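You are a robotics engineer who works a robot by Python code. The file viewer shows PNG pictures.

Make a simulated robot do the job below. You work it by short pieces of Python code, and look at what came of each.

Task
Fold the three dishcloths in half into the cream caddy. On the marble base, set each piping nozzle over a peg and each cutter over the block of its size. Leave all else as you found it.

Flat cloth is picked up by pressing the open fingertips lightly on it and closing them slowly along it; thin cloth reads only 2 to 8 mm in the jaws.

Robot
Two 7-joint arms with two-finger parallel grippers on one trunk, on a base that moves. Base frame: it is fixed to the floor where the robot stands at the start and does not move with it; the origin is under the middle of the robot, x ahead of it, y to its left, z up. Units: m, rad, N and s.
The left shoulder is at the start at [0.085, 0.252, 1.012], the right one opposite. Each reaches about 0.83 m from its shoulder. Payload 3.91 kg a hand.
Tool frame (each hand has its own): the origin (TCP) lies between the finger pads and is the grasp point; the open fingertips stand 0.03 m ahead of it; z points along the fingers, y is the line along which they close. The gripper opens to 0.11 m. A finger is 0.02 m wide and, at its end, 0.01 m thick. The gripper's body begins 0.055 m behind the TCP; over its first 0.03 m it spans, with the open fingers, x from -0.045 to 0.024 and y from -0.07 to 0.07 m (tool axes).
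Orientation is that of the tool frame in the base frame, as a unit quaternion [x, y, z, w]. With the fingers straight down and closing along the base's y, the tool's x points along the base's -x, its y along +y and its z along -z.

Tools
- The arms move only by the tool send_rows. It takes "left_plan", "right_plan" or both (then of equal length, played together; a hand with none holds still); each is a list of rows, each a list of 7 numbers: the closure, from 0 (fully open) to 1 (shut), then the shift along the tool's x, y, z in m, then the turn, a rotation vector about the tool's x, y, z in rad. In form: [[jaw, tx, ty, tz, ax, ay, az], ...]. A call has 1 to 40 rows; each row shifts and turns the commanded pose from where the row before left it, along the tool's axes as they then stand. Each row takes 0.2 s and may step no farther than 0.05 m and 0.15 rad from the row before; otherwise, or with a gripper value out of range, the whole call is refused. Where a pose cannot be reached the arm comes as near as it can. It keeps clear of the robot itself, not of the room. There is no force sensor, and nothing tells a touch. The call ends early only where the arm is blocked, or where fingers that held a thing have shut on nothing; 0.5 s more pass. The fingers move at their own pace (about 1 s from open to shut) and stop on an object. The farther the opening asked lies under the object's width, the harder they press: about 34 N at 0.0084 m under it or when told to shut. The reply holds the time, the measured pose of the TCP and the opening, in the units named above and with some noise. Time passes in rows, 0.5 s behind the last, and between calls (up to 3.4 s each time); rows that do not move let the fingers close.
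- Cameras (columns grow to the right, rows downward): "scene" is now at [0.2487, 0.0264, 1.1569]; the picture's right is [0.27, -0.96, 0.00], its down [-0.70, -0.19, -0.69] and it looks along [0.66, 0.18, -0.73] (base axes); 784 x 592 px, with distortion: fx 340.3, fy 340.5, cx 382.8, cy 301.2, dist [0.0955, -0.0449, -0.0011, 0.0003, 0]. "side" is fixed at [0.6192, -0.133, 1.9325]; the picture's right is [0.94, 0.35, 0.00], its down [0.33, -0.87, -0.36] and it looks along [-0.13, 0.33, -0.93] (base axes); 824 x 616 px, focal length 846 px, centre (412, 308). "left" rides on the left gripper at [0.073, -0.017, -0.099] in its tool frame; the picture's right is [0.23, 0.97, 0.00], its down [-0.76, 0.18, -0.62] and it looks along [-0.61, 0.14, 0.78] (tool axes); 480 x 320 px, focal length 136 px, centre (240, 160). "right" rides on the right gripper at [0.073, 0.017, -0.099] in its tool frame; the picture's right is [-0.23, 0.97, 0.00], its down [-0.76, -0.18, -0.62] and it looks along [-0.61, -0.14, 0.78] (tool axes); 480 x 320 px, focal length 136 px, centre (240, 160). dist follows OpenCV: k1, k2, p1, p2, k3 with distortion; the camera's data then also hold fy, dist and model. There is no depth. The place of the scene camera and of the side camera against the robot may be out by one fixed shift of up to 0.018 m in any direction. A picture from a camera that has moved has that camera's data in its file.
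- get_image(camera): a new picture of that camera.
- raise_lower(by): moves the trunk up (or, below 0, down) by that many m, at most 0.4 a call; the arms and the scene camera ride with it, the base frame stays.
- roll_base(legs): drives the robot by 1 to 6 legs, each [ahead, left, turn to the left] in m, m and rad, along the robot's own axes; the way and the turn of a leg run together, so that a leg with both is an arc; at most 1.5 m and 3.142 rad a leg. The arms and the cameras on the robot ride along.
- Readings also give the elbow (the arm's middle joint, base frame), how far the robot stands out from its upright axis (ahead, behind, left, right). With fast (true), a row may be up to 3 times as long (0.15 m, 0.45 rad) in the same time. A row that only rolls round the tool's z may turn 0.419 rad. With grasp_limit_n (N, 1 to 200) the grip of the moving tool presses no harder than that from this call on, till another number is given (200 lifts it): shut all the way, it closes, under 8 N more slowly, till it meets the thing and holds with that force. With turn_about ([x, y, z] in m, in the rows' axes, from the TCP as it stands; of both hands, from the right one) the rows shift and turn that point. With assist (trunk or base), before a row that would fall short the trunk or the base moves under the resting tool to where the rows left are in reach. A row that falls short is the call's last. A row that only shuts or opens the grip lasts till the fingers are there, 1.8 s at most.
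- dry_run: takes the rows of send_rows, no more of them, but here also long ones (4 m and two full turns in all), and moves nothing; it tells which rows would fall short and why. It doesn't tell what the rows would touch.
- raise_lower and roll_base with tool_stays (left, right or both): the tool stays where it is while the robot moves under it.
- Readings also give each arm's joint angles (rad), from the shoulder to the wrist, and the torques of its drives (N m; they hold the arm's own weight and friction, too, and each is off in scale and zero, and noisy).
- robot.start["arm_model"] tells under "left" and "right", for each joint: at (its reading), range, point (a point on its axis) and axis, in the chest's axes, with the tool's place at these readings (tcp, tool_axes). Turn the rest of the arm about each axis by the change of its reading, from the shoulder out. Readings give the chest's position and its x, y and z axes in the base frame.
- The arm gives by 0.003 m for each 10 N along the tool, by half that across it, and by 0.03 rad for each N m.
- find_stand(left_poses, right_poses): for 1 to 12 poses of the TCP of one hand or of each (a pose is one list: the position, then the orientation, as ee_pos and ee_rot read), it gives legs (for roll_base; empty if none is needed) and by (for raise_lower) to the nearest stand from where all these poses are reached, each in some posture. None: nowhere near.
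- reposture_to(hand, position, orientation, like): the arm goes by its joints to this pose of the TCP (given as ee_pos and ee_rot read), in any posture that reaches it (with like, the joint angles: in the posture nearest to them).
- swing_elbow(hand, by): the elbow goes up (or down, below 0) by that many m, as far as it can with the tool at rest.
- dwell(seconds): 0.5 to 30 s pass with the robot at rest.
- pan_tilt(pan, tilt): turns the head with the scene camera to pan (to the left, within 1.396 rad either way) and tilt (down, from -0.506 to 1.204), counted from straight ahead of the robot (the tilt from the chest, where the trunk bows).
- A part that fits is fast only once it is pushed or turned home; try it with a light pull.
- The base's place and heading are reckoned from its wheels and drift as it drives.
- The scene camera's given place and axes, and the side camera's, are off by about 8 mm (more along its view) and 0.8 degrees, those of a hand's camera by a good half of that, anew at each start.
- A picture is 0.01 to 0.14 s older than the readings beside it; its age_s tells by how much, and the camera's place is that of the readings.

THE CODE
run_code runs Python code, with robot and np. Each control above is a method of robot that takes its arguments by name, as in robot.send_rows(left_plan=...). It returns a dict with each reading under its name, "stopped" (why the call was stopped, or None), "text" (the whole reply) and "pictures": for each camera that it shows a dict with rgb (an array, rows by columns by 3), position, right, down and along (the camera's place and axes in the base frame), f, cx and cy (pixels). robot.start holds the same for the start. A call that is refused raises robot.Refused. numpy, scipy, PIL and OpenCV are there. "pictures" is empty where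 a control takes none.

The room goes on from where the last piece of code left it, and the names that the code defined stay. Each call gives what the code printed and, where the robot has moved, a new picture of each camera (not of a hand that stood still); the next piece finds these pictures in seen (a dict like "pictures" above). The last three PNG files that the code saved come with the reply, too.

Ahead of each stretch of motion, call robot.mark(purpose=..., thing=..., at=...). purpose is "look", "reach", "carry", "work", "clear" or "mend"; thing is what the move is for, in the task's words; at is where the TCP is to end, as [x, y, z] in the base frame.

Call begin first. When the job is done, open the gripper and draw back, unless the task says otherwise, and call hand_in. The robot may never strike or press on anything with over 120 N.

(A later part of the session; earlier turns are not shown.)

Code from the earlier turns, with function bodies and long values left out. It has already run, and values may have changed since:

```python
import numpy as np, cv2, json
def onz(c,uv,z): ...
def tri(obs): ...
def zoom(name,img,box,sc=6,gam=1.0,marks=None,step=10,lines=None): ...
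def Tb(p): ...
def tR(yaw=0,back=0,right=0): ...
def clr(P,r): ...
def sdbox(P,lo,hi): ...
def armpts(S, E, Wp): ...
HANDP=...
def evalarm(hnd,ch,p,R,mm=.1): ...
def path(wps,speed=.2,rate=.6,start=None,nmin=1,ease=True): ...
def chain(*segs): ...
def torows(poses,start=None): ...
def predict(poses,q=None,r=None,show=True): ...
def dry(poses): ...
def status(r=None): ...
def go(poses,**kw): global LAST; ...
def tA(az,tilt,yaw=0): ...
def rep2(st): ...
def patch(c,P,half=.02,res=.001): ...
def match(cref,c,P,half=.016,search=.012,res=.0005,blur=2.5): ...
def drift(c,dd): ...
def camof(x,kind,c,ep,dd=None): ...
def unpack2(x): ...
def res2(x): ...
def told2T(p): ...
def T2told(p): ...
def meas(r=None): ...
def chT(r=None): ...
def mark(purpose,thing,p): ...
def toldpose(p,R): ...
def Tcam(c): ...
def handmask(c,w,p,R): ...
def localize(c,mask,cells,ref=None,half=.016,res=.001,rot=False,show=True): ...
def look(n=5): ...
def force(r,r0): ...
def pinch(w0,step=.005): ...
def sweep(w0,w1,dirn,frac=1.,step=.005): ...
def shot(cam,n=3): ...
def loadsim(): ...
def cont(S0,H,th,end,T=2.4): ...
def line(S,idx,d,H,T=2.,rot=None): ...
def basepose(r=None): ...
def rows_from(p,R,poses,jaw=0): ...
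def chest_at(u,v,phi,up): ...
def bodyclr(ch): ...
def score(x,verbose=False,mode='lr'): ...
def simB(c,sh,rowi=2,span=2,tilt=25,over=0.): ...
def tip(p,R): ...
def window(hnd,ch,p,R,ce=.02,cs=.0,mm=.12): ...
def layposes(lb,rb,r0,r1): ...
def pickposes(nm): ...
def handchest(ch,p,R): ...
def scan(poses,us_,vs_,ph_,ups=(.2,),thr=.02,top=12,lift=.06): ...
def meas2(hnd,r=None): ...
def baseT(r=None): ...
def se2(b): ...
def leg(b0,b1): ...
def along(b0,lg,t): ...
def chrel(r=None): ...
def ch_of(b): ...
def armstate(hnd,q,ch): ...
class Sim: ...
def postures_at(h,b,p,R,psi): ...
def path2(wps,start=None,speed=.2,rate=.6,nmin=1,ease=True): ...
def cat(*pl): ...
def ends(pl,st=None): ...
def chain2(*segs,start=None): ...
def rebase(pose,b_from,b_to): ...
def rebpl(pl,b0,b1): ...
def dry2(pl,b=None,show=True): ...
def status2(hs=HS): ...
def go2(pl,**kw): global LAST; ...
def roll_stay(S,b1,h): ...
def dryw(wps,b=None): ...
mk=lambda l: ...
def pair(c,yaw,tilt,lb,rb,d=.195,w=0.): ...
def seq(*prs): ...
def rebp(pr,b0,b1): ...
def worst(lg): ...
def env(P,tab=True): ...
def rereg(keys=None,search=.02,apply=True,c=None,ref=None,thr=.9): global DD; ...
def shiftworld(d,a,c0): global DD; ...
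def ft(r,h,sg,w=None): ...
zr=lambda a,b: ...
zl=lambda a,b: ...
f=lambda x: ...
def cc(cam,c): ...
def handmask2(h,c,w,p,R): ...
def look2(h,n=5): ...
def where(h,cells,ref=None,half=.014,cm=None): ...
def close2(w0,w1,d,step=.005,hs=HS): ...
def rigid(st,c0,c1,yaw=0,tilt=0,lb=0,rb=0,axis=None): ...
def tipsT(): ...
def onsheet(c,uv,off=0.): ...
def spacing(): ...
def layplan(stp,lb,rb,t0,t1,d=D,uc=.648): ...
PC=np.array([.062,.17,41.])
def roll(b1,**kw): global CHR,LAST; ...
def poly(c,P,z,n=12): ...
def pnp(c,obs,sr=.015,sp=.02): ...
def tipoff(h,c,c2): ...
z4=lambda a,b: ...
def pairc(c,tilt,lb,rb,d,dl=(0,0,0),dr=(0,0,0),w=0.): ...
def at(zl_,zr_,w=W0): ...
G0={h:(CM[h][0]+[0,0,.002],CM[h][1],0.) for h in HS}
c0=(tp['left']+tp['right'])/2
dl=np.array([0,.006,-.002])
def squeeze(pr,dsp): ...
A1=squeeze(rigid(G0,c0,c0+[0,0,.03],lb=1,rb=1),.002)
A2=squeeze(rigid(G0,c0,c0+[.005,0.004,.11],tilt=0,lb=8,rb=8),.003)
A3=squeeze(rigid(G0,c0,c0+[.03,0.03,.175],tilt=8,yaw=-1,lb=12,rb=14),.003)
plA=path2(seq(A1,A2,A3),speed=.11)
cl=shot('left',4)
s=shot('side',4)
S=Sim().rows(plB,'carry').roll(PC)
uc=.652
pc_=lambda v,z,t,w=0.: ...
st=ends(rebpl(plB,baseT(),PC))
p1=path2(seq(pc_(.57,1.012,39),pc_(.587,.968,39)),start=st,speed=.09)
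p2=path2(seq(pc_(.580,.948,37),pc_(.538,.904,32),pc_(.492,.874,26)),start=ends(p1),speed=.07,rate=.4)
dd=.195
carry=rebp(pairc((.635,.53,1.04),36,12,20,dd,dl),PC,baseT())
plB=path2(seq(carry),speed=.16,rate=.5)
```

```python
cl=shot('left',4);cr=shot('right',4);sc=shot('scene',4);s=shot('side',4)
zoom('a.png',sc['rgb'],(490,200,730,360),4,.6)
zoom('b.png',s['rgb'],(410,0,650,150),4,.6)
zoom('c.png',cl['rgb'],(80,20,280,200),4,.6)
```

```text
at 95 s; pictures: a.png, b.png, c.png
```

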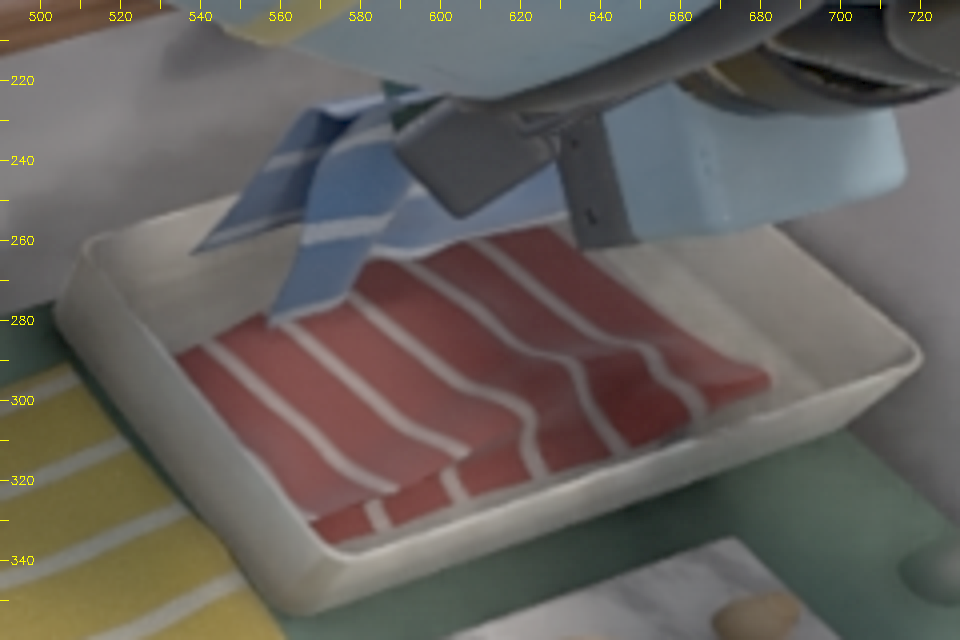

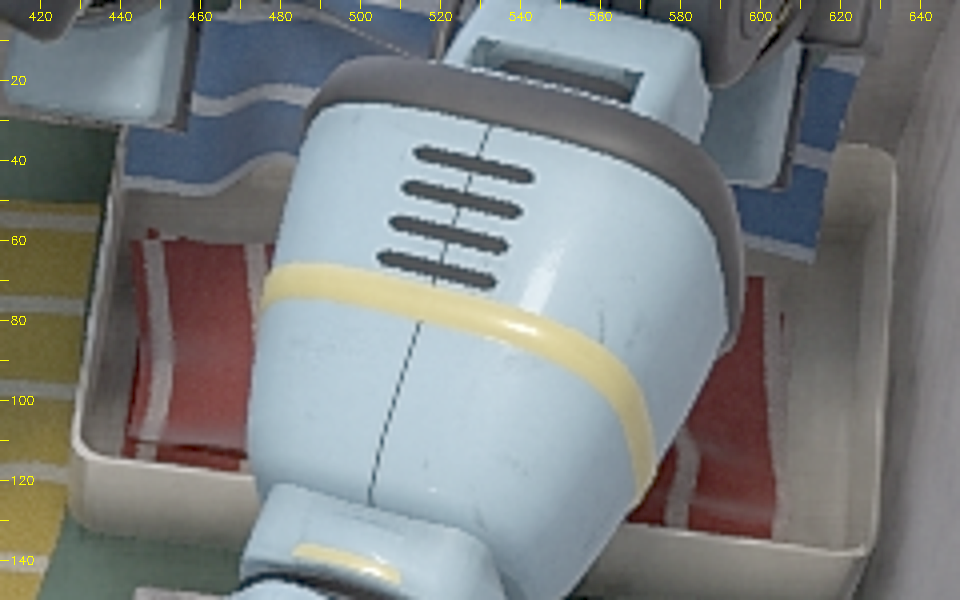

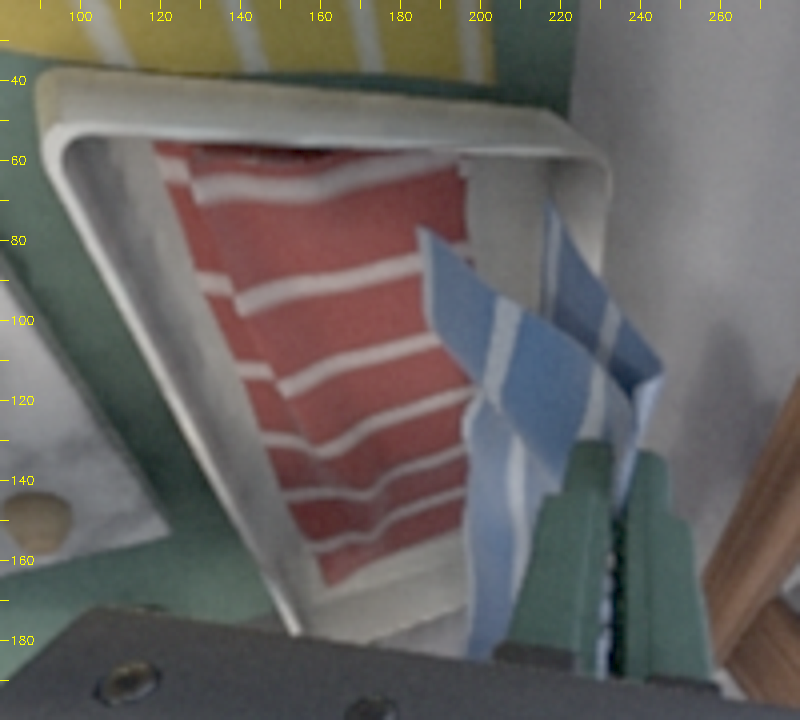

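```python
zoom('a.png',cr['rgb'],(120,60,300,190),5,.5)
for ob in ([(sc,(557,281)),(cl,(184.5,76.5))],[(sc,(557,281)),(s,(440,47.5))],[(sc,(538,263)),(cl,(216.5,69.5))],[(sc,(568,226)),(cl,(246,113))]):
    P,e=tri(ob);print(Tb(P).round(4),e)
for z in(.93,.94,.95): print(Tb(onz(s,(613,66),z)).round(4))
# red cloth outline
for uv in [(443,60),(601,69),(603,134),(441,114)]: print('red',Tb(onz(s,uv,.858)).round(3))
```

```text
[0.5182 0.522  0.9418] [array([-3.1, -2. ]), array([-4.,  2.])]
[0.5143 0.5126 0.9475] [array([0. , 0.7]), array([ 0.2, -0.6])]
[0.5021 0.5542 0.9579] [array([-1.6, -2.6]), array([-4.1,  0.1])]
[0.4919 0.5299 1.0542] [array([ 0.4, -1.9]), array([-2.8, -2.1])]
[0.7596 0.5315 0.93  ]
[0.7578 0.5236 0.94  ]
[0.756  0.5157 0.95  ]
red [0.516 0.559 0.858]
red [0.755 0.58  0.858]
red [0.766 0.466 0.858]
red [0.526 0.463 0.858]
at 95 s; pictures: a.png
```

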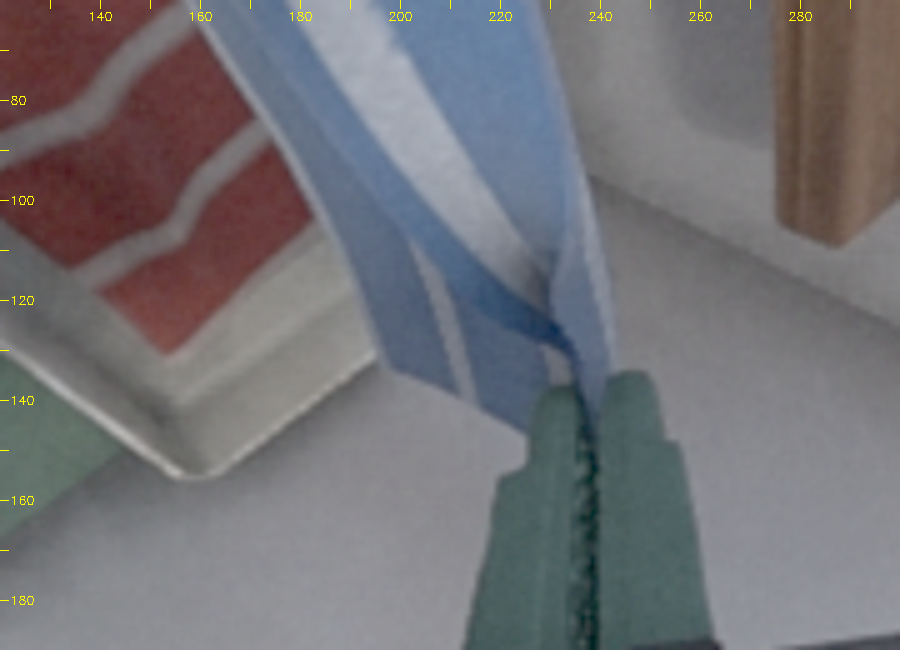

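```python
uc=.654
pc_=lambda v,z,t,w=0.:pairc((uc,v,z),t,12,20,dd,dl,w=w)
p1=path2(seq(pc_(.563,1.01,38),pc_(.587,.964,39)),speed=.09)
p2=path2(seq(pc_(.580,.944,37),pc_(.538,.903,32),pc_(.492,.874,26)),start=ends(p1),speed=.07,rate=.4)
Sim().rows(p1,'down').rows(p2,'lay');dry2(cat(p1,p2))
mark('carry','blue dishcloth',p2['right'][-1][0])
go2(p1);print(spacing(),tipsT())
```

```text
down: gap 0.021 body 0.031 err 0.000
   l arm 0.050 hand 0.023 chest -0.001 lim 0.24(j2) minz 0.985 | p [0.55  0.574 0.985] E [0.22 0.54 1.18] q [ 1.78 -0.15 -1.75  0.93  0.89 -1.46  0.4 ]
   r arm 0.082 hand 0.024 chest 0.041 lim 0.59(j2) minz 0.986 | p [0.741 0.569 0.986] E [0.52 0.19 1.13] q [ 1.56  0.19 -1.08  0.68 -2.17  0.85 -1.86]
lay: gap 0.021 body 0.031 err 0.000
   l arm 0.058 hand 0.021 chest -0.012 lim 0.15(j2) minz 0.898 | p [0.55  0.485 0.898] E [0.23 0.5  1.14] q [ 1.61 -0.26 -1.72  0.86  0.93 -1.37  0.48]
   r arm 0.082 hand 0.023 chest 0.040 lim 0.59(j2) minz 0.899 | p [0.741 0.48  0.899] E [0.54 0.12 1.09] q [ 1.42  0.38 -1.17  0.94 -2.24  0.98 -1.78]
18 rows: every row is in reach
t 96.9 stopped None base [ 0.064  0.17  41.557] chest z 1.2236
  left p [0.5507 0.5752 0.9845] err [ 0.5  0.6 -0.3] [-0.005 -0.001 -0.   ] w 0.0026 q [1.766, -0.147, -1.728, 0.934, 0.871, -1.464, 0.393] E [0.217 0.54  1.181]
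  right p [0.7414 0.5693 0.985 ] err [ 0.2 -0.  -0.9] [-0.003 -0.001  0.001] w 0.0032 q [1.562, 0.194, -1.093, 0.684, -2.161, 0.843, -1.852] E [0.523 0.19  1.132]
0.19480867224287787 {'left': array([0.55698988, 0.59352712, 0.96161383]), 'right': array([0.75168208, 0.58694665, 0.96305029])}
at 97 s; pictures: scene, right, left, side
```

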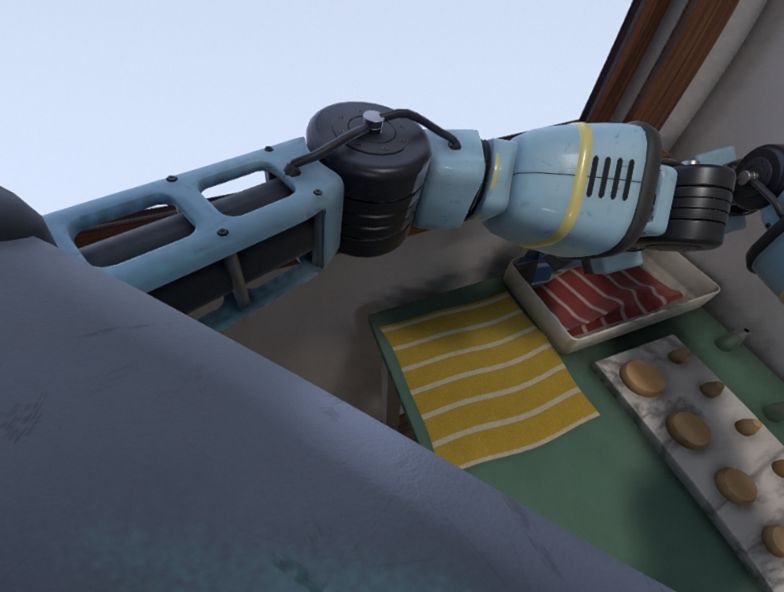

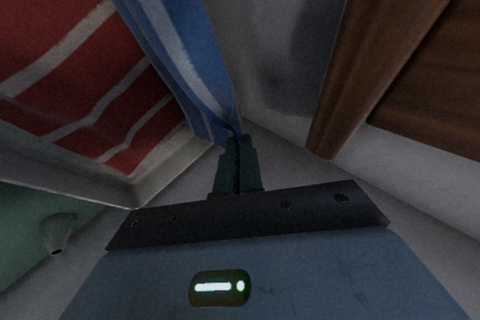

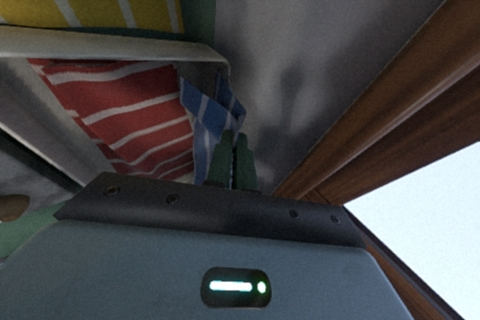

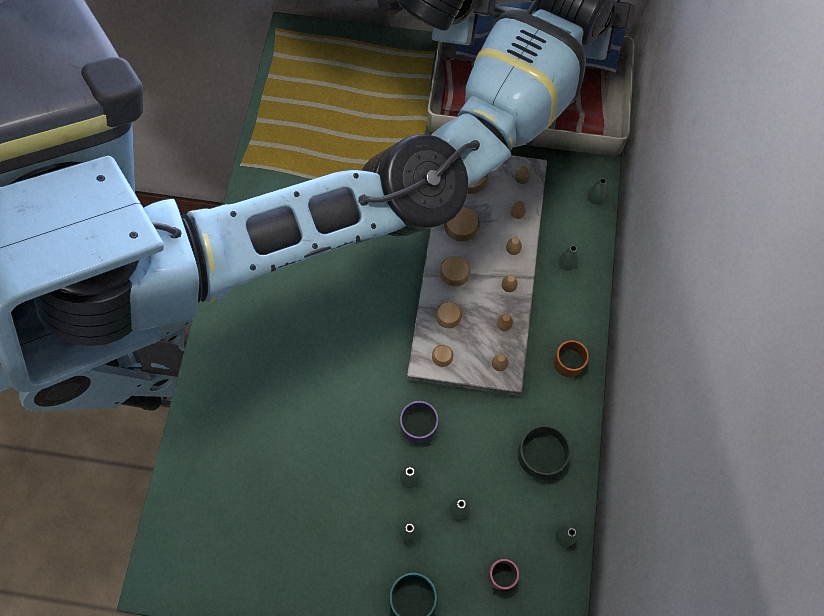

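```python
cl=shot('left',5);cr=shot('right',5);sc=shot('scene',4);s=shot('side',4)
zoom('a.png',sc['rgb'],(490,230,630,330),6,.5)
zoom('b.png',cr['rgb'],(100,20,280,180),5,.45)
zoom('c.png',cl['rgb'],(130,30,280,190),5,.5)
```

```text
at 98 s; pictures: a.png, b.png, c.png
```

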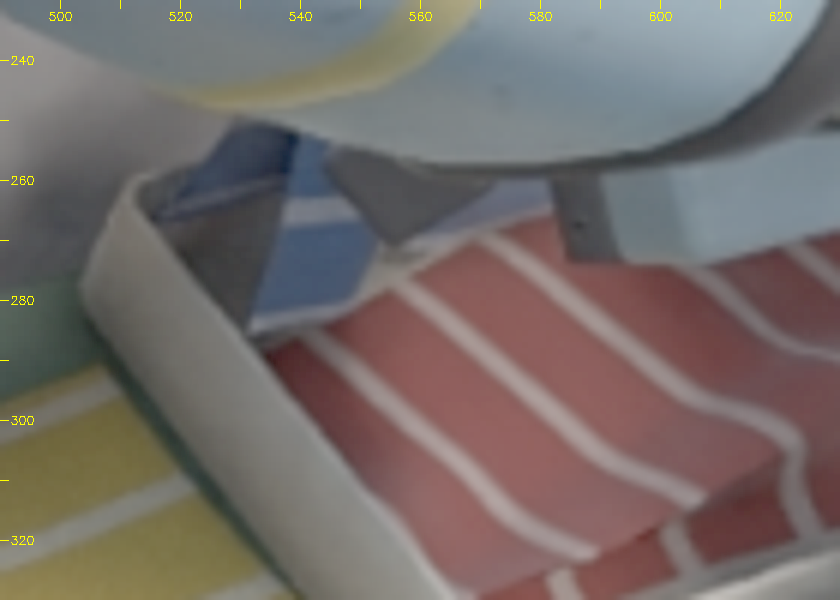

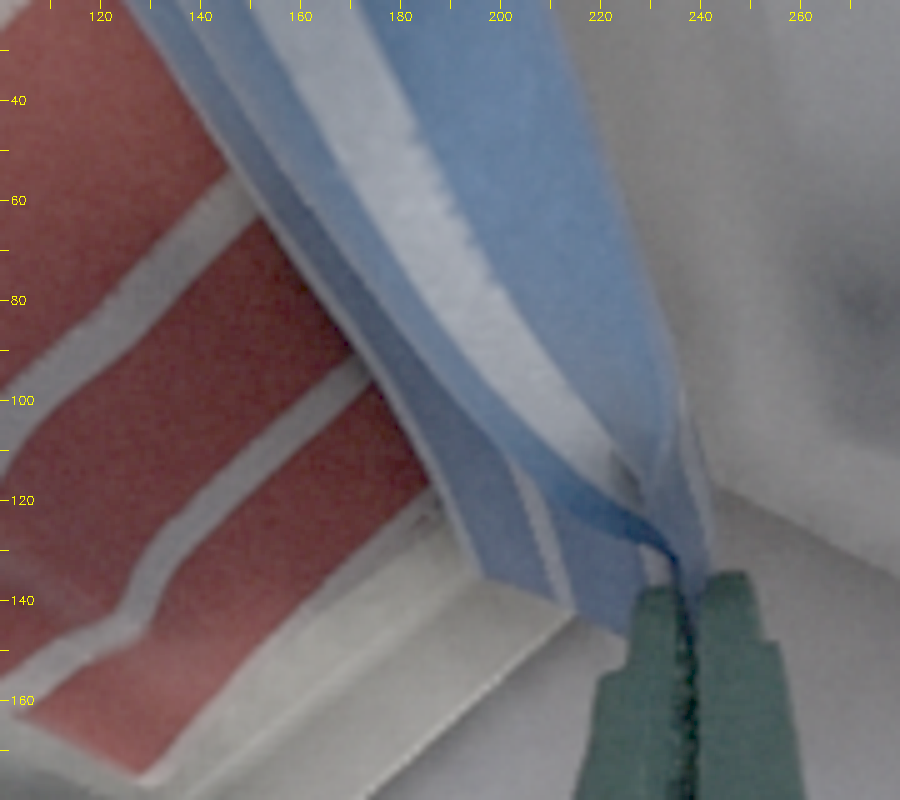

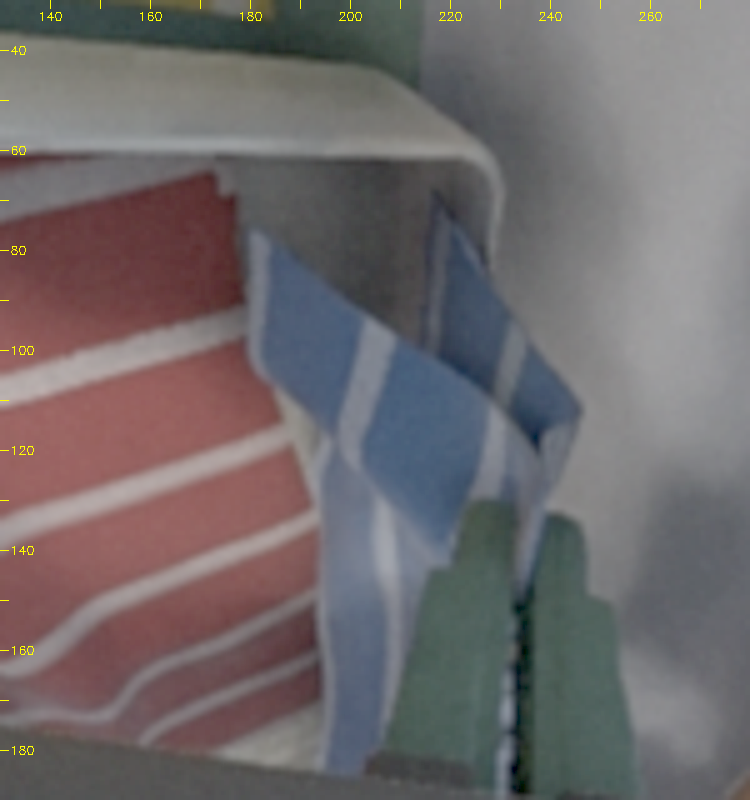

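```python
zoom('b.png',s['rgb'],(410,0,650,150),4,.6)
for ob in ([(sc,(531,285.5)),(cl,(180,76))],[(sc,(516,266.5)),(cl,(217,68))],[(s,(616,72)),(cr,(196,135))],[(sc,(549,281)),(cl,(180,102))]):
    P,e=tri(ob);print(Tb(P).round(4),e)
```

```text
[0.5393 0.5743 0.8606] [array([-2.9, -1.6]), array([-4. ,  2.7])]
[0.5125 0.5986 0.9004] [array([-1.2, -2.5]), array([-4.9, -0.5])]
[0.7749 0.5642 0.8777] [array([ 0.7, -0.6]), array([-0.9, -0.2])]
[0.5749 0.572  0.8591] [array([-3.8, -0.7]), array([-2.6,  3.7])]
at 98 s; pictures: b.png
```

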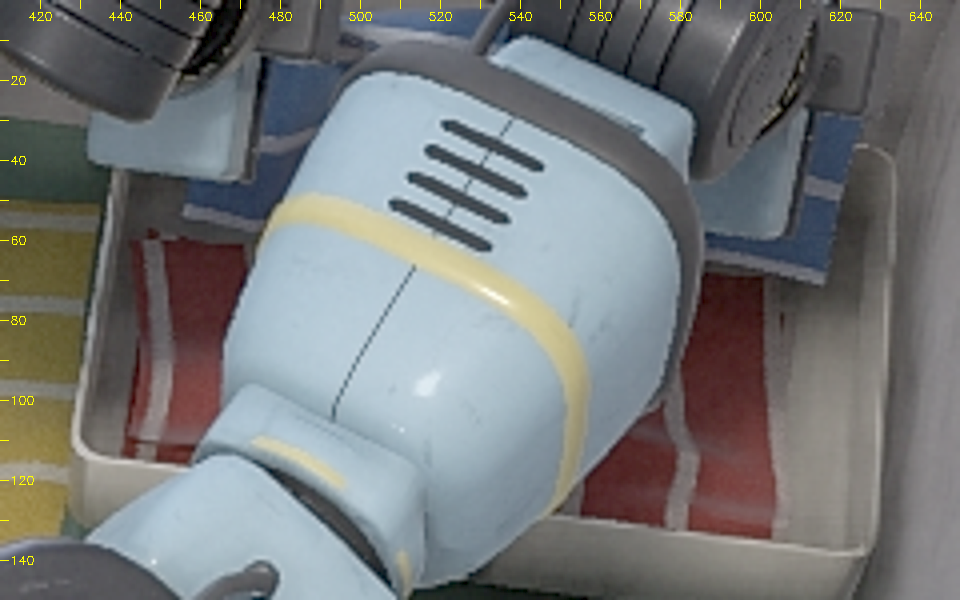

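```python
p2=path2(seq(pc_(.595,.954,43),pc_(.578,.939,39),pc_(.533,.902,32),pc_(.484,.874,26)),speed=.07,rate=.4)
S=Sim().rows(p2,'lay');dry2(p2)
for a in S.last: print(a['left']['p'].round(3),round(a['left']['ch'],3),round(a['right']['ch'],3),round(a['left']['ce'],3),round(a['gap'],3))
print(HANDP)
```

```text
lay: gap 0.020 body 0.031 err 0.000
   l arm 0.059 hand 0.019 chest -0.013 lim 0.14(j2) minz 0.898 | p [0.55  0.477 0.898] E [0.23 0.5  1.13] q [ 1.6  -0.27 -1.7   0.86  0.91 -1.38  0.49]
   r arm 0.082 hand 0.020 chest 0.040 lim 0.59(j2) minz 0.899 | p [0.741 0.472 0.899] E [0.55 0.12 1.09] q [ 1.42  0.42 -1.18  0.98 -2.24  0.98 -1.76]
12 rows: every row is in reach
[0.55  0.58  0.978] 0.019 0.02 0.059 0.021
[0.55  0.578 0.968] 0.02 0.022 0.062 0.02
[0.55  0.566 0.96 ] 0.029 0.031 0.065 0.021
[0.55  0.556 0.952] 0.036 0.038 0.068 0.021
[0.55  0.546 0.943] 0.044 0.042 0.071 0.021
[0.55  0.537 0.935] 0.053 0.042 0.075 0.021
[0.55  0.526 0.927] 0.063 0.042 0.079 0.021
[0.55  0.516 0.92 ] 0.074 0.042 0.083 0.021
[0.55  0.505 0.913] 0.085 0.042 0.084 0.021
[0.55  0.493 0.907] 0.097 0.042 0.085 0.021
[0.55  0.482 0.901] 0.109 0.042 0.087 0.021
[0.55  0.477 0.898] 0.113 0.042 0.088 0.021
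[[-0.024 -0.062 -0.055]
 [-0.024 -0.062 -0.1  ]
 [-0.024  0.062 -0.055]
 [-0.024  0.062 -0.1  ]
 [ 0.024 -0.062 -0.055]
 [ 0.024 -0.062 -0.1  ]
 [ 0.024  0.062 -0.055]
 [ 0.024  0.062 -0.1  ]
 [-0.048 -0.02  -0.06 ]
 [-0.048 -0.02  -0.11 ]
 [-0.048  0.02  -0.06 ]
 [-0.048  0.02  -0.11 ]
 [ 0.1   -0.035 -0.11 ]
 [ 0.1    0.035 -0.11 ]
 [ 0.075 -0.035 -0.09 ]
 [ 0.075  0.035 -0.09 ]]
at 98 s; pictures: scene, side
```

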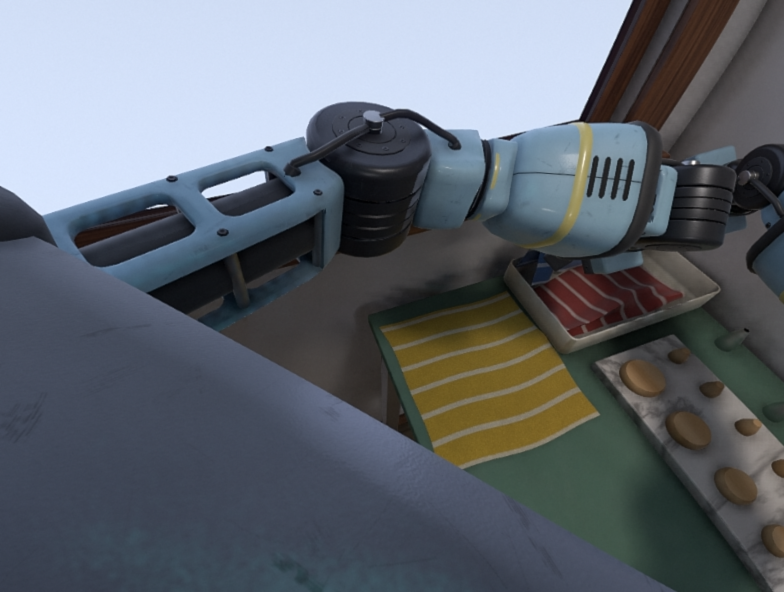

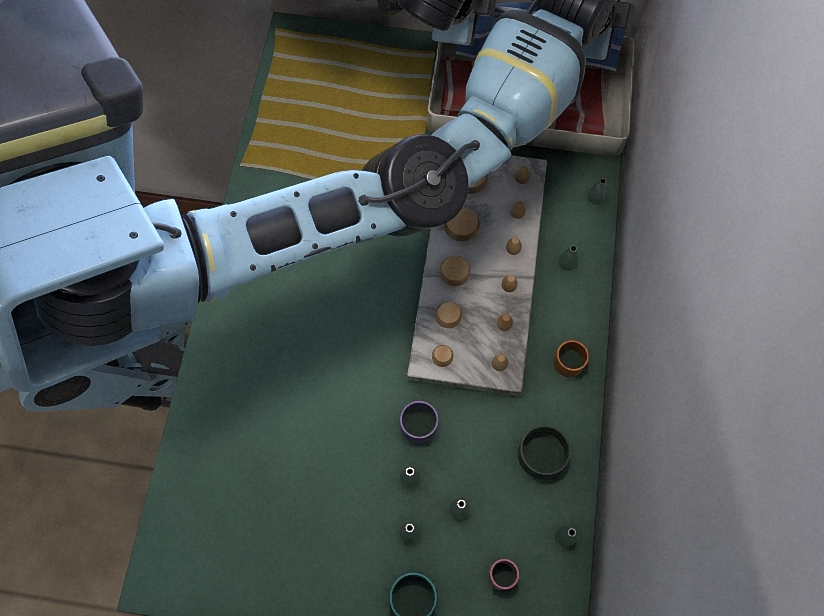

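```python
mark('work','blue dishcloth',p2['right'][-1][0])
go2(p2);print(spacing(),tipsT())
cl=shot('left',5);cr=shot('right',5)
zoom('b.png',cr['rgb'],(120,0,400,200),4,.45)
zoom('c.png',cl['rgb'],(120,0,400,200),4,.45)
```

```text
t 100.4 stopped None base [ 0.064  0.171 41.557] chest z 1.2231
  left p [0.5505 0.4774 0.8977] err [ 0.3  0.3 -0.7] [-0.003  0.002 -0.001] w 0.0026 q [1.604, -0.265, -1.698, 0.864, 0.909, -1.384, 0.489] E [0.227 0.496 1.132]
  right p [0.7415 0.4721 0.8985] err [ 0.3  0.4 -0.8] [ 0.001  0.003 -0.002] w 0.0032 q [1.424, 0.419, -1.189, 0.984, -2.227, 0.976, -1.758] E [0.548 0.116 1.093]
0.19510165859324843 {'left': array([0.55671409, 0.49021787, 0.87127781]), 'right': array([0.75172105, 0.48443287, 0.87314265])}
at 100 s; pictures: scene, right, left, side, b.png, c.png
```

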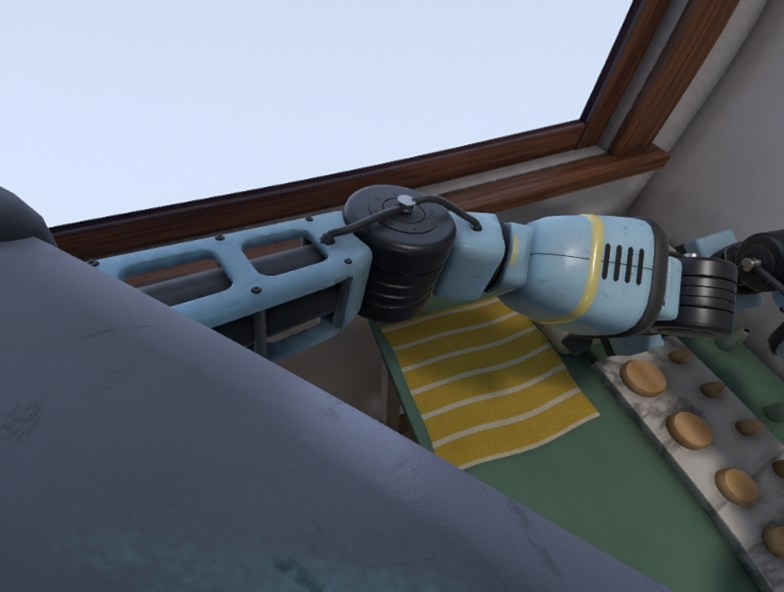

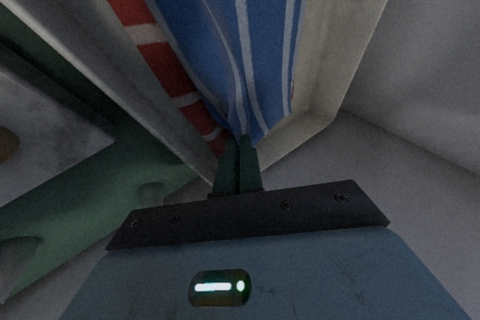

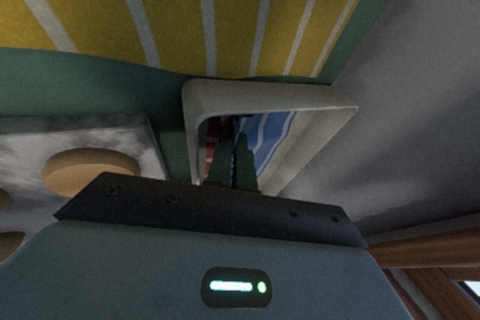

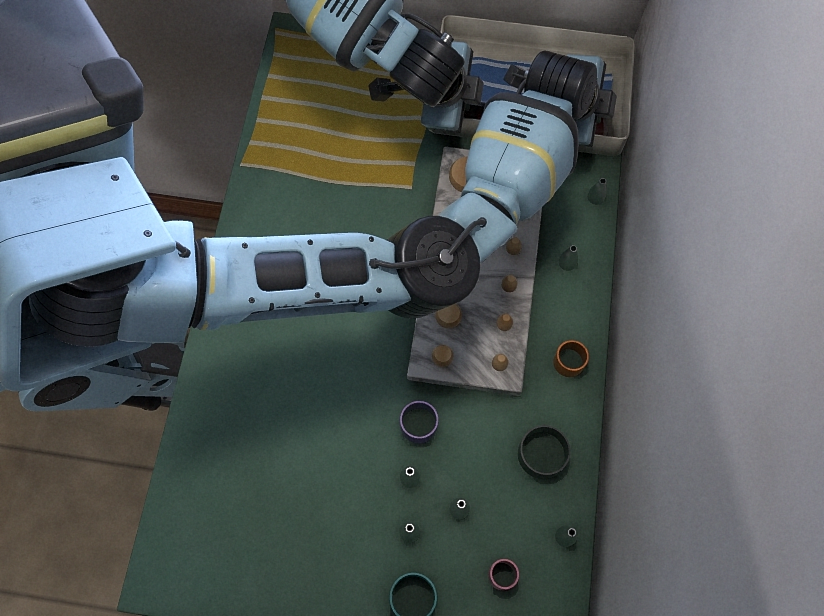

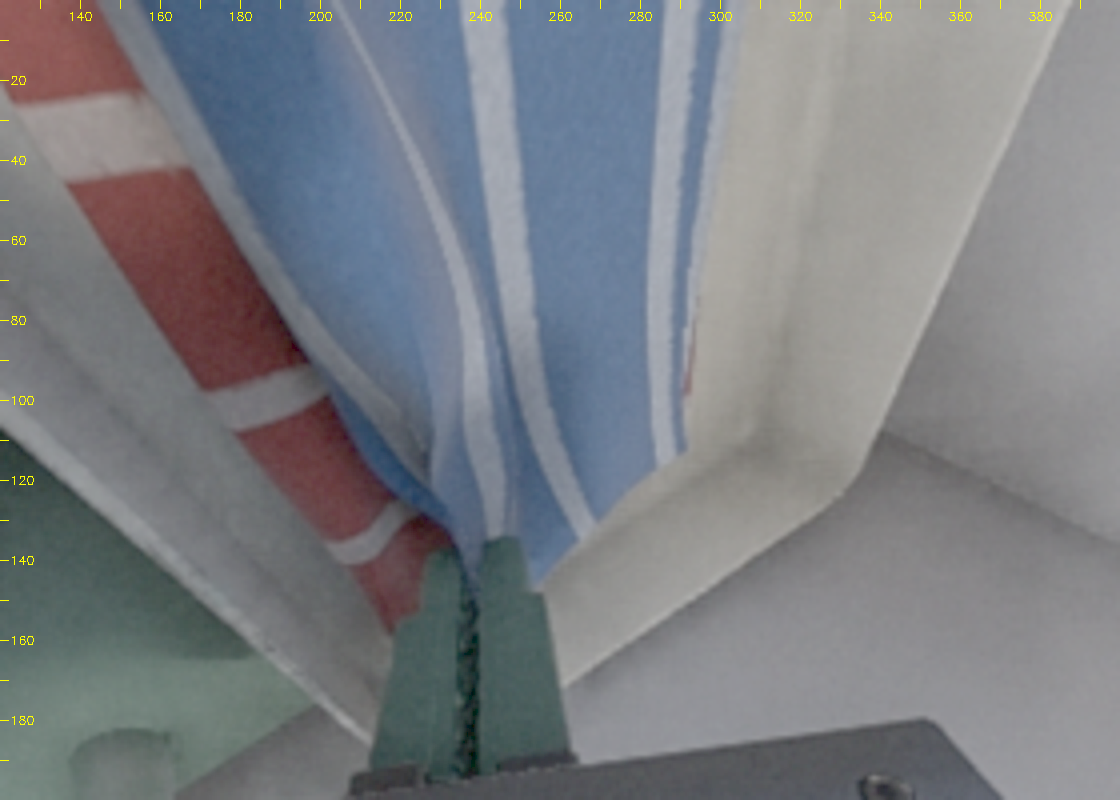

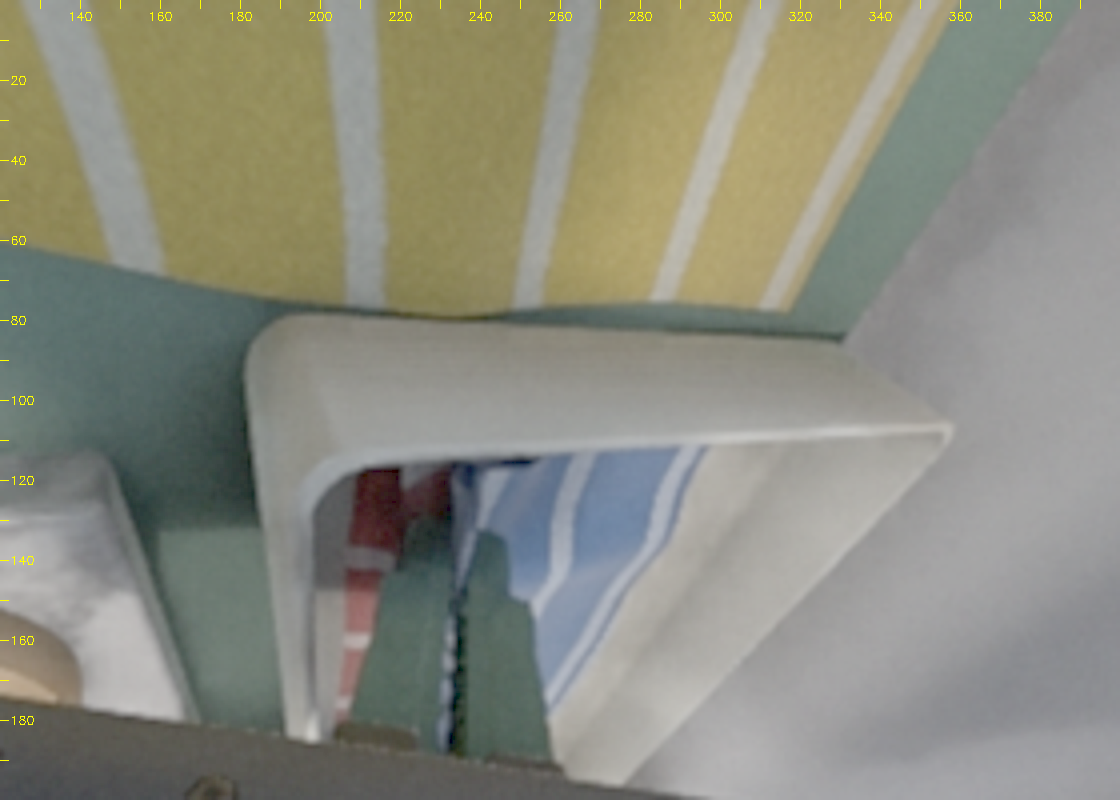

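```python
rel=chain2((seq(pc_(.483,.876,26,.018)),dict(nmin=2,ease=False)),(seq(pc_(.466,.908,26,.02),pc_(.454,.95,22,.03)),dict(speed=.1)))
YL=np.array([.284,.459]);YR=np.array([.477,.457])
def ypair(z,w,lb=0,rb=0,tilt=0,dl=(0,0,0),dr=(0,0,0)):
    o={}
    for h,c,bk,d in(('left',YL,lb,dl),('right',YR,rb,dr)):
        R=tR(0,bk,tilt);o[h]=(tip(np.r_[c,z]+d,R),R,w)
    return o
for PY in [(-.02,.07,52),(0,.05,54),(-.03,.08,48),(-.04,.06,50),(0,.08,50),(0.02,.06,56)]:
    print('=====',PY);PY=np.array(PY,float)
    hv=rebp(ypair(.95,.078,4,4),PY,baseT())
    pu=path2(seq(hv),start=ends(rel),speed=.15)
    S=Sim().rows(rel,'').rows(pu,'up').roll(PY)
    pd=path2(seq(ypair(.885,.078),ypair(.846,.078)),start=ypair(.95,.078,4,4),speed=.1)
    S.rows(pd,'down')
```

```text
===== (-0.02, 0.07, 52)
up: gap 0.021 body 0.031 err 0.000
   l arm -0.035 hand 0.048 chest -0.004 lim 0.22(j2) minz 0.976 | p [0.431 0.498 0.98 ] E [0.14 0.63 1.15] q [ 1.64  0.22 -1.41  1.5   1.32 -1.59  0.35]
   r arm 0.090 hand 0.053 chest 0.052 lim 0.31(j6) minz 0.977 | p [0.62  0.461 0.98 ] E [0.54 0.16 1.14] q [ 1.6   0.3  -1.21  1.09 -2.    1.7  -1.52]
roll: gap 0.035 body 0.031 err 0.000
   l arm -0.035 hand 0.048 chest 0.043 lim 0.41(j6) minz 0.980 | p [0.282 0.459 0.98 ] E [-0.03  0.54  1.15] q [ 1.64  0.22 -1.41  1.5   1.32 -1.59  0.35]
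   r arm 0.121 hand 0.084 chest 0.052 lim 0.31(j6) minz 0.980 | p [0.475 0.457 0.98 ] E [0.45 0.15 1.14] q [ 1.6   0.3  -1.21  1.09 -2.    1.7  -1.52]
down: gap 0.035 body 0.097 err 0.000
   l arm 0.058 hand 0.091 chest 0.034 lim 0.42(j6) minz 0.876 | p [0.284 0.459 0.876] E [-0.02  0.51  1.1 ] q [ 1.51  0.15 -1.52  1.31  1.23 -1.48  0.27]
   r arm 0.106 hand 0.093 chest 0.045 lim 0.33(j6) minz 0.876 | p [0.477 0.457 0.876] E [0.43 0.15 1.1 ] q [ 1.46  0.24 -1.23  0.89 -2.02  1.51 -1.63]
===== (0, 0.05, 54)
up: gap 0.021 body 0.031 err 0.000
   l arm -0.041 hand 0.036 chest -0.004 lim 0.22(j2) minz 0.976 | p [0.427 0.509 0.98 ] E [0.13 0.64 1.15] q [ 1.64  0.24 -1.42  1.5   1.33 -1.59  0.29]
   r arm 0.091 hand 0.054 chest 0.050 lim 0.30(j6) minz 0.977 | p [0.615 0.466 0.98 ] E [0.54 0.17 1.14] q [ 1.6   0.28 -1.21  1.08 -2.    1.7  -1.48]
roll: gap 0.035 body 0.031 err 0.000
   l arm -0.041 hand 0.036 chest 0.046 lim 0.42(j6) minz 0.980 | p [0.282 0.459 0.98 ] E [-0.03  0.52  1.15] q [ 1.64  0.24 -1.42  1.5   1.33 -1.59  0.29]
   r arm 0.117 hand 0.080 chest 0.050 lim 0.30(j6) minz 0.980 | p [0.475 0.457 0.98 ] E [0.46 0.15 1.14] q [ 1.6   0.28 -1.21  1.08 -2.    1.7  -1.48]
down: gap 0.035 body 0.075 err 0.000
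   l arm 0.072 hand 0.091 chest 0.037 lim 0.43(j6) minz 0.876 | p [0.284 0.459 0.876] E [-0.02  0.5   1.11] q [ 1.51  0.17 -1.52  1.32  1.24 -1.47  0.22]
   r arm 0.106 hand 0.093 chest 0.044 lim 0.32(j6) minz 0.876 | p [0.477 0.457 0.876] E [0.44 0.15 1.1 ] q [ 1.46  0.23 -1.23  0.89 -2.02  1.51 -1.59]
===== (-0.03, 0.08, 48)
up: gap 0.021 body 0.031 err 0.000
   l arm -0.048 hand 0.035 chest -0.003 lim 0.22(j2) minz 0.976 | p [0.416 0.512 0.98 ] E [0.12 0.64 1.15] q [ 1.63  0.28 -1.41  1.55  1.32 -1.6   0.41]
   r arm 0.091 hand 0.055 chest 0.042 lim 0.33(j6) minz 0.977 | p [0.608 0.488 0.98 ] E [0.53 0.19 1.15] q [ 1.62  0.21 -1.22  0.99 -2.    1.68 -1.6 ]
roll: gap 0.035 body 0.031 err 0.000
   l arm -0.048 hand 0.035 chest 0.049 lim 0.41(j6) minz 0.980 | p [0.282 0.459 0.98 ] E [-0.02  0.56  1.15] q [ 1.63  0.28 -1.41  1.55  1.32 -1.6   0.41]
   r arm 0.095 hand 0.059 chest 0.042 lim 0.33(j6) minz 0.980 | p [0.475 0.457 0.98 ] E [0.43 0.15 1.15] q [ 1.62  0.21 -1.22  0.99 -2.    1.68 -1.6 ]
down: gap 0.035 body 0.112 err 0.000
   l arm 0.039 hand 0.091 chest 0.041 lim 0.42(j6) minz 0.876 | p [0.284 0.459 0.876] E [-0.01  0.53  1.1 ] q [ 1.5   0.21 -1.51  1.38  1.23 -1.48  0.34]
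   r arm 0.106 hand 0.093 chest 0.034 lim 0.35(j6) minz 0.876 | p [0.477 0.457 0.876] E [0.4  0.16 1.11] q [ 1.49  0.14 -1.24  0.76 -2.02  1.48 -1.72]
===== (-0.04, 0.06, 50)
up: gap 0.021 body 0.031 err 0.000
   l arm -0.035 hand 0.029 chest -0.004 lim 0.22(j2) minz 0.976 | p [0.441 0.518 0.98 ] E [0.14 0.63 1.15] q [ 1.65  0.21 -1.41  1.42  1.32 -1.58  0.31]
   r arm 0.089 hand 0.052 chest 0.040 lim 0.36(j6) minz 0.977 | p [0.631 0.488 0.98 ] E [0.52 0.2  1.15] q [ 1.64  0.19 -1.22  0.87 -2.01  1.65 -1.65]
roll: gap 0.035 body 0.031 err 0.000
   l arm -0.035 hand 0.029 chest 0.042 lim 0.42(j6) minz 0.980 | p [0.282 0.459 0.98 ] E [-0.03  0.53  1.15] q [ 1.65  0.21 -1.41  1.42  1.32 -1.58  0.31]
   r arm 0.096 hand 0.059 chest 0.040 lim 0.36(j6) minz 0.980 | p [0.475 0.457 0.98 ] E [0.41 0.15 1.15] q [ 1.64  0.19 -1.22  0.87 -2.01  1.65 -1.65]
down: gap 0.035 body 0.102 err 0.000
   l arm 0.069 hand 0.091 chest 0.033 lim 0.43(j6) minz 0.876 | p [0.284 0.459 0.876] E [-0.02  0.5   1.11] q [ 1.52  0.14 -1.51  1.23  1.24 -1.47  0.23]
   r arm 0.106 hand 0.093 chest 0.028 lim 0.37(j6) minz 0.876 | p [0.477 0.457 0.876] E [0.38 0.17 1.11] q [ 1.52  0.09 -1.23  0.59 -2.01  1.45 -1.8 ]
===== (0, 0.08, 50)
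up: gap 0.021 body 0.031 err 0.000
   l arm -0.055 hand 0.043 chest -0.004 lim 0.22(j2) minz 0.976 | p [0.398 0.504 0.98 ] E [0.11 0.65 1.15] q [ 1.63  0.31 -1.41  1.65  1.32 -1.6   0.43]
   r arm 0.092 hand 0.054 chest 0.049 lim 0.29(j6) minz 0.976 | p [0.589 0.474 0.98 ] E [0.54 0.17 1.14] q [ 1.59  0.27 -1.22  1.15 -2.    1.71 -1.47]
roll: gap 0.035 body 0.031 err 0.000
   l arm -0.055 hand 0.043 chest 0.053 lim 0.40(j6) minz 0.980 | p [0.282 0.459 0.98 ] E [-0.02  0.56  1.15] q [ 1.63  0.31 -1.41  1.65  1.32 -1.6   0.43]
   r arm 0.111 hand 0.073 chest 0.049 lim 0.29(j6) minz 0.980 | p [0.475 0.457 0.98 ] E [0.47 0.15 1.14] q [ 1.59  0.27 -1.22  1.15 -2.    1.71 -1.47]
down: gap 0.035 body 0.080 err 0.000
   l arm 0.032 hand 0.091 chest 0.046 lim 0.41(j6) minz 0.876 | p [0.284 0.459 0.876] E [-0.01  0.54  1.1 ] q [ 1.5   0.25 -1.53  1.48  1.22 -1.49  0.36]
   r arm 0.106 hand 0.093 chest 0.043 lim 0.31(j6) minz 0.876 | p [0.477 0.457 0.876] E [0.45 0.15 1.09] q [ 1.45  0.22 -1.25  0.97 -2.03  1.52 -1.58]
===== (0.02, 0.06, 56)
up: gap 0.021 body 0.031 err 0.000
   l arm -0.042 hand 0.053 chest -0.004 lim 0.22(j2) minz 0.976 | p [0.417 0.492 0.98 ] E [0.13 0.64 1.15] q [ 1.64  0.25 -1.42  1.57  1.33 -1.59  0.32]
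   r arm 0.092 hand 0.055 chest 0.060 lim 0.27(j6) minz 0.977 | p [0.603 0.441 0.98 ] E [0.55 0.14 1.13] q [ 1.56  0.37 -1.2   1.26 -1.99  1.74 -1.37]
roll: gap 0.035 body 0.031 err 0.000
   l arm -0.042 hand 0.053 chest 0.046 lim 0.41(j6) minz 0.980 | p [0.282 0.459 0.98 ] E [-0.03  0.53  1.15] q [ 1.64  0.25 -1.42  1.57  1.33 -1.59  0.32]
   r arm 0.139 hand 0.092 chest 0.060 lim 0.27(j6) minz 0.980 | p [0.475 0.457 0.98 ] E [0.5  0.15 1.13] q [ 1.56  0.37 -1.2   1.26 -1.99  1.74 -1.37]
down: gap 0.035 body 0.052 err 0.000
   l arm 0.062 hand 0.091 chest 0.038 lim 0.42(j6) minz 0.876 | p [0.284 0.459 0.876] E [-0.02  0.51  1.1 ] q [ 1.51  0.18 -1.54  1.4   1.23 -1.48  0.25]
   r arm 0.106 hand 0.093 chest 0.056 lim 0.29(j6) minz 0.876 | p [0.477 0.457 0.876] E [0.48 0.15 1.09] q [ 1.42  0.33 -1.23  1.1  -2.03  1.54 -1.47]
at 100 s; pictures: none, as the robot has not moved
```

```python
for PY in [(-.02,.07,52),(-.025,.06,51)]:
  for cu in [(.615,.445,.975),(.60,.44,.975)]:
    print('=====',PY,cu);PY=np.array(PY,float)
    upc=pairc(cu,14,8,12,.195,dl,w=.06)
    pu=chain2((seq(pc_(.483,.876,26,.018)),dict(nmin=2,ease=False)),(seq(pc_(.466,.908,26,.02),pc_(.454,.948,22,.03),upc),dict(speed=.11)))
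    S=Sim().rows(pu,'up').roll(PY)
    pd=path2(seq(ypair(.93,.075,3,3,3),ypair(.885,.078)),start=rebp(upc,baseT(),PY),speed=.14)
    S.rows(pd,'down')
```

```text
===== (-0.02, 0.07, 52) (0.615, 0.445, 0.975)
up: gap 0.021 body 0.031 err 0.000
   l arm 0.052 hand 0.113 chest -0.014 lim 0.13(j2) minz 0.899 | p [0.513 0.444 1.002] E [0.21 0.54 1.18] q [ 1.73 -0.13 -1.49  1.19  1.13 -1.63  0.55]
   r arm 0.079 hand 0.042 chest 0.066 lim 0.57(j6) minz 0.900 | p [0.706 0.438 1.003] E [0.57 0.1  1.15] q [ 1.59  0.49 -1.17  1.18 -2.04  1.44 -1.78]
roll: gap 0.026 body 0.031 err 0.000
   l arm 0.052 hand 0.122 chest 0.002 lim 0.27(j2) minz 1.002 | p [0.373 0.42  1.002] E [0.06 0.46 1.18] q [ 1.73 -0.13 -1.49  1.19  1.13 -1.63  0.55]
   r arm 0.091 hand 0.067 chest 0.074 lim 0.57(j6) minz 1.003 | p [0.564 0.449 1.003] E [0.49 0.09 1.15] q [ 1.59  0.49 -1.17  1.18 -2.04  1.44 -1.78]
down: gap 0.027 body 0.097 err 0.000
   l arm 0.061 hand 0.091 chest 0.011 lim 0.35(j2) minz 0.915 | p [0.284 0.459 0.915] E [-0.02  0.52  1.12] q [ 1.56  0.16 -1.48  1.37  1.27 -1.55  0.29]
   r arm 0.115 hand 0.093 chest 0.049 lim 0.39(j6) minz 0.915 | p [0.477 0.457 0.915] E [0.44 0.15 1.12] q [ 1.52  0.27 -1.23  0.97 -1.98  1.57 -1.6 ]
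===== [-2.0e-02  7.0e-02  5.2e+01] (0.6, 0.44, 0.975)
up: gap 0.021 body 0.031 err 0.000
   l arm 0.042 hand 0.113 chest -0.014 lim 0.13(j2) minz 0.899 | p [0.498 0.439 1.002] E [0.21 0.55 1.17] q [ 1.72 -0.09 -1.49  1.28  1.13 -1.65  0.61]
   r arm 0.079 hand 0.042 chest 0.066 lim 0.55(j6) minz 0.900 | p [0.691 0.433 1.003] E [0.57 0.09 1.14] q [ 1.58  0.52 -1.17  1.27 -2.05  1.46 -1.72]
roll: gap 0.026 body 0.031 err 0.000
   l arm 0.042 hand 0.126 chest 0.006 lim 0.31(j2) minz 1.002 | p [0.359 0.413 1.002] E [0.05 0.47 1.17] q [ 1.72 -0.09 -1.49  1.28  1.13 -1.65  0.61]
   r arm 0.106 hand 0.082 chest 0.077 lim 0.55(j6) minz 1.003 | p [0.55  0.442 1.003] E [0.49 0.09 1.14] q [ 1.58  0.52 -1.17  1.27 -2.05  1.46 -1.72]
down: gap 0.027 body 0.097 err 0.000
   l arm 0.061 hand 0.091 chest 0.014 lim 0.35(j6) minz 0.915 | p [0.284 0.459 0.915] E [-0.02  0.52  1.12] q [ 1.56  0.16 -1.48  1.37  1.27 -1.55  0.29]
   r arm 0.115 hand 0.093 chest 0.049 lim 0.39(j6) minz 0.915 | p [0.477 0.457 0.915] E [0.44 0.15 1.12] q [ 1.52  0.27 -1.23  0.97 -1.98  1.57 -1.6 ]
===== (-0.025, 0.06, 51) (0.615, 0.445, 0.975)
up: gap 0.021 body 0.031 err 0.000
   l arm 0.052 hand 0.113 chest -0.014 lim 0.13(j2) minz 0.899 | p [0.513 0.444 1.002] E [0.21 0.54 1.18] q [ 1.73 -0.13 -1.49  1.19  1.13 -1.63  0.55]
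   r arm 0.079 hand 0.042 chest 0.066 lim 0.57(j6) minz 0.900 | p [0.706 0.438 1.003] E [0.57 0.1  1.15] q [ 1.59  0.49 -1.17  1.18 -2.04  1.44 -1.78]
roll: gap 0.026 body 0.031 err 0.000
   l arm 0.052 hand 0.122 chest 0.002 lim 0.27(j2) minz 1.002 | p [0.374 0.403 1.002] E [0.06 0.45 1.18] q [ 1.73 -0.13 -1.49  1.19  1.13 -1.63  0.55]
   r arm 0.091 hand 0.067 chest 0.074 lim 0.57(j6) minz 1.003 | p [0.565 0.429 1.003] E [0.48 0.08 1.15] q [ 1.59  0.49 -1.17  1.18 -2.04  1.44 -1.78]
down: gap 0.027 body 0.100 err 0.000
   l arm 0.067 hand 0.091 chest 0.011 lim 0.35(j2) minz 0.915 | p [0.284 0.459 0.915] E [-0.02  0.51  1.12] q [ 1.56  0.18 -1.47  1.34  1.27 -1.54  0.27]
   r arm 0.115 hand 0.093 chest 0.040 lim 0.41(j6) minz 0.915 | p [0.477 0.457 0.915] E [0.42 0.15 1.12] q [ 1.54  0.19 -1.23  0.83 -1.99  1.55 -1.67]
===== [-2.5e-02  6.0e-02  5.1e+01] (0.6, 0.44, 0.975)
up: gap 0.021 body 0.031 err 0.000
   l arm 0.042 hand 0.113 chest -0.014 lim 0.13(j2) minz 0.899 | p [0.498 0.439 1.002] E [0.21 0.55 1.17] q [ 1.72 -0.09 -1.49  1.28  1.13 -1.65  0.61]
   r arm 0.079 hand 0.042 chest 0.066 lim 0.55(j6) minz 0.900 | p [0.691 0.433 1.003] E [0.57 0.09 1.14] q [ 1.58  0.52 -1.17  1.27 -2.05  1.46 -1.72]
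roll: gap 0.026 body 0.031 err 0.000
   l arm 0.042 hand 0.126 chest 0.006 lim 0.31(j2) minz 1.002 | p [0.36  0.396 1.002] E [0.05 0.46 1.17] q [ 1.72 -0.09 -1.49  1.28  1.13 -1.65  0.61]
   r arm 0.106 hand 0.082 chest 0.077 lim 0.55(j6) minz 1.003 | p [0.551 0.422 1.003] E [0.49 0.07 1.14] q [ 1.58  0.52 -1.17  1.27 -2.05  1.46 -1.72]
down: gap 0.027 body 0.100 err 0.000
   l arm 0.067 hand 0.091 chest 0.015 lim 0.36(j6) minz 0.915 | p [0.284 0.459 0.915] E [-0.02  0.51  1.12] q [ 1.56  0.18 -1.47  1.34  1.27 -1.54  0.27]
   r arm 0.115 hand 0.093 chest 0.040 lim 0.41(j6) minz 0.915 | p [0.477 0.457 0.915] E [0.42 0.15 1.12] q [ 1.54  0.19 -1.23  0.83 -1.99  1.55 -1.67]
at 100 s; pictures: none, as the robot has not moved
```

```python
PY=np.array([-.02,.07,52.])
upc=pairc((.615,.445,.975),14,8,12,.195,dl,w=.06)
pu=chain2((seq(pc_(.483,.876,26,.018)),dict(nmin=2,ease=False)),(seq(pc_(.466,.908,26,.02),pc_(.454,.948,22,.03),upc),dict(speed=.11)))
dry2(pu);mark('clear','blue dishcloth',upc['right'][0]);go2(pu)
cl=shot('left',5);cr=shot('right',5)
zoom('b.png',cr['rgb'],(120,0,400,200),4,.45)
zoom('c.png',cl['rgb'],(120,0,400,200),4,.45)
```

```text
9 rows: every row is in reach
t 102.6 stopped None base [ 0.064  0.17  41.557] chest z 1.2234
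  left p [0.5132 0.4443 1.002 ] err [-0.2  0.5  0.2] [ 0.     0.002 -0.003] w 0.0602 q [1.73, -0.127, -1.487, 1.19, 1.131, -1.628, 0.553] E [0.214 0.544 1.176]
  right p [0.7063 0.4383 1.0034] err [ 0.   0.4 -0.1] [-0.001 -0.003 -0.001] w 0.0602 q [1.583, 0.49, -1.152, 1.187, -2.063, 1.447, -1.78] E [0.569 0.103 1.144]
at 103 s; pictures: scene, right, left, side, b.png, c.png
```

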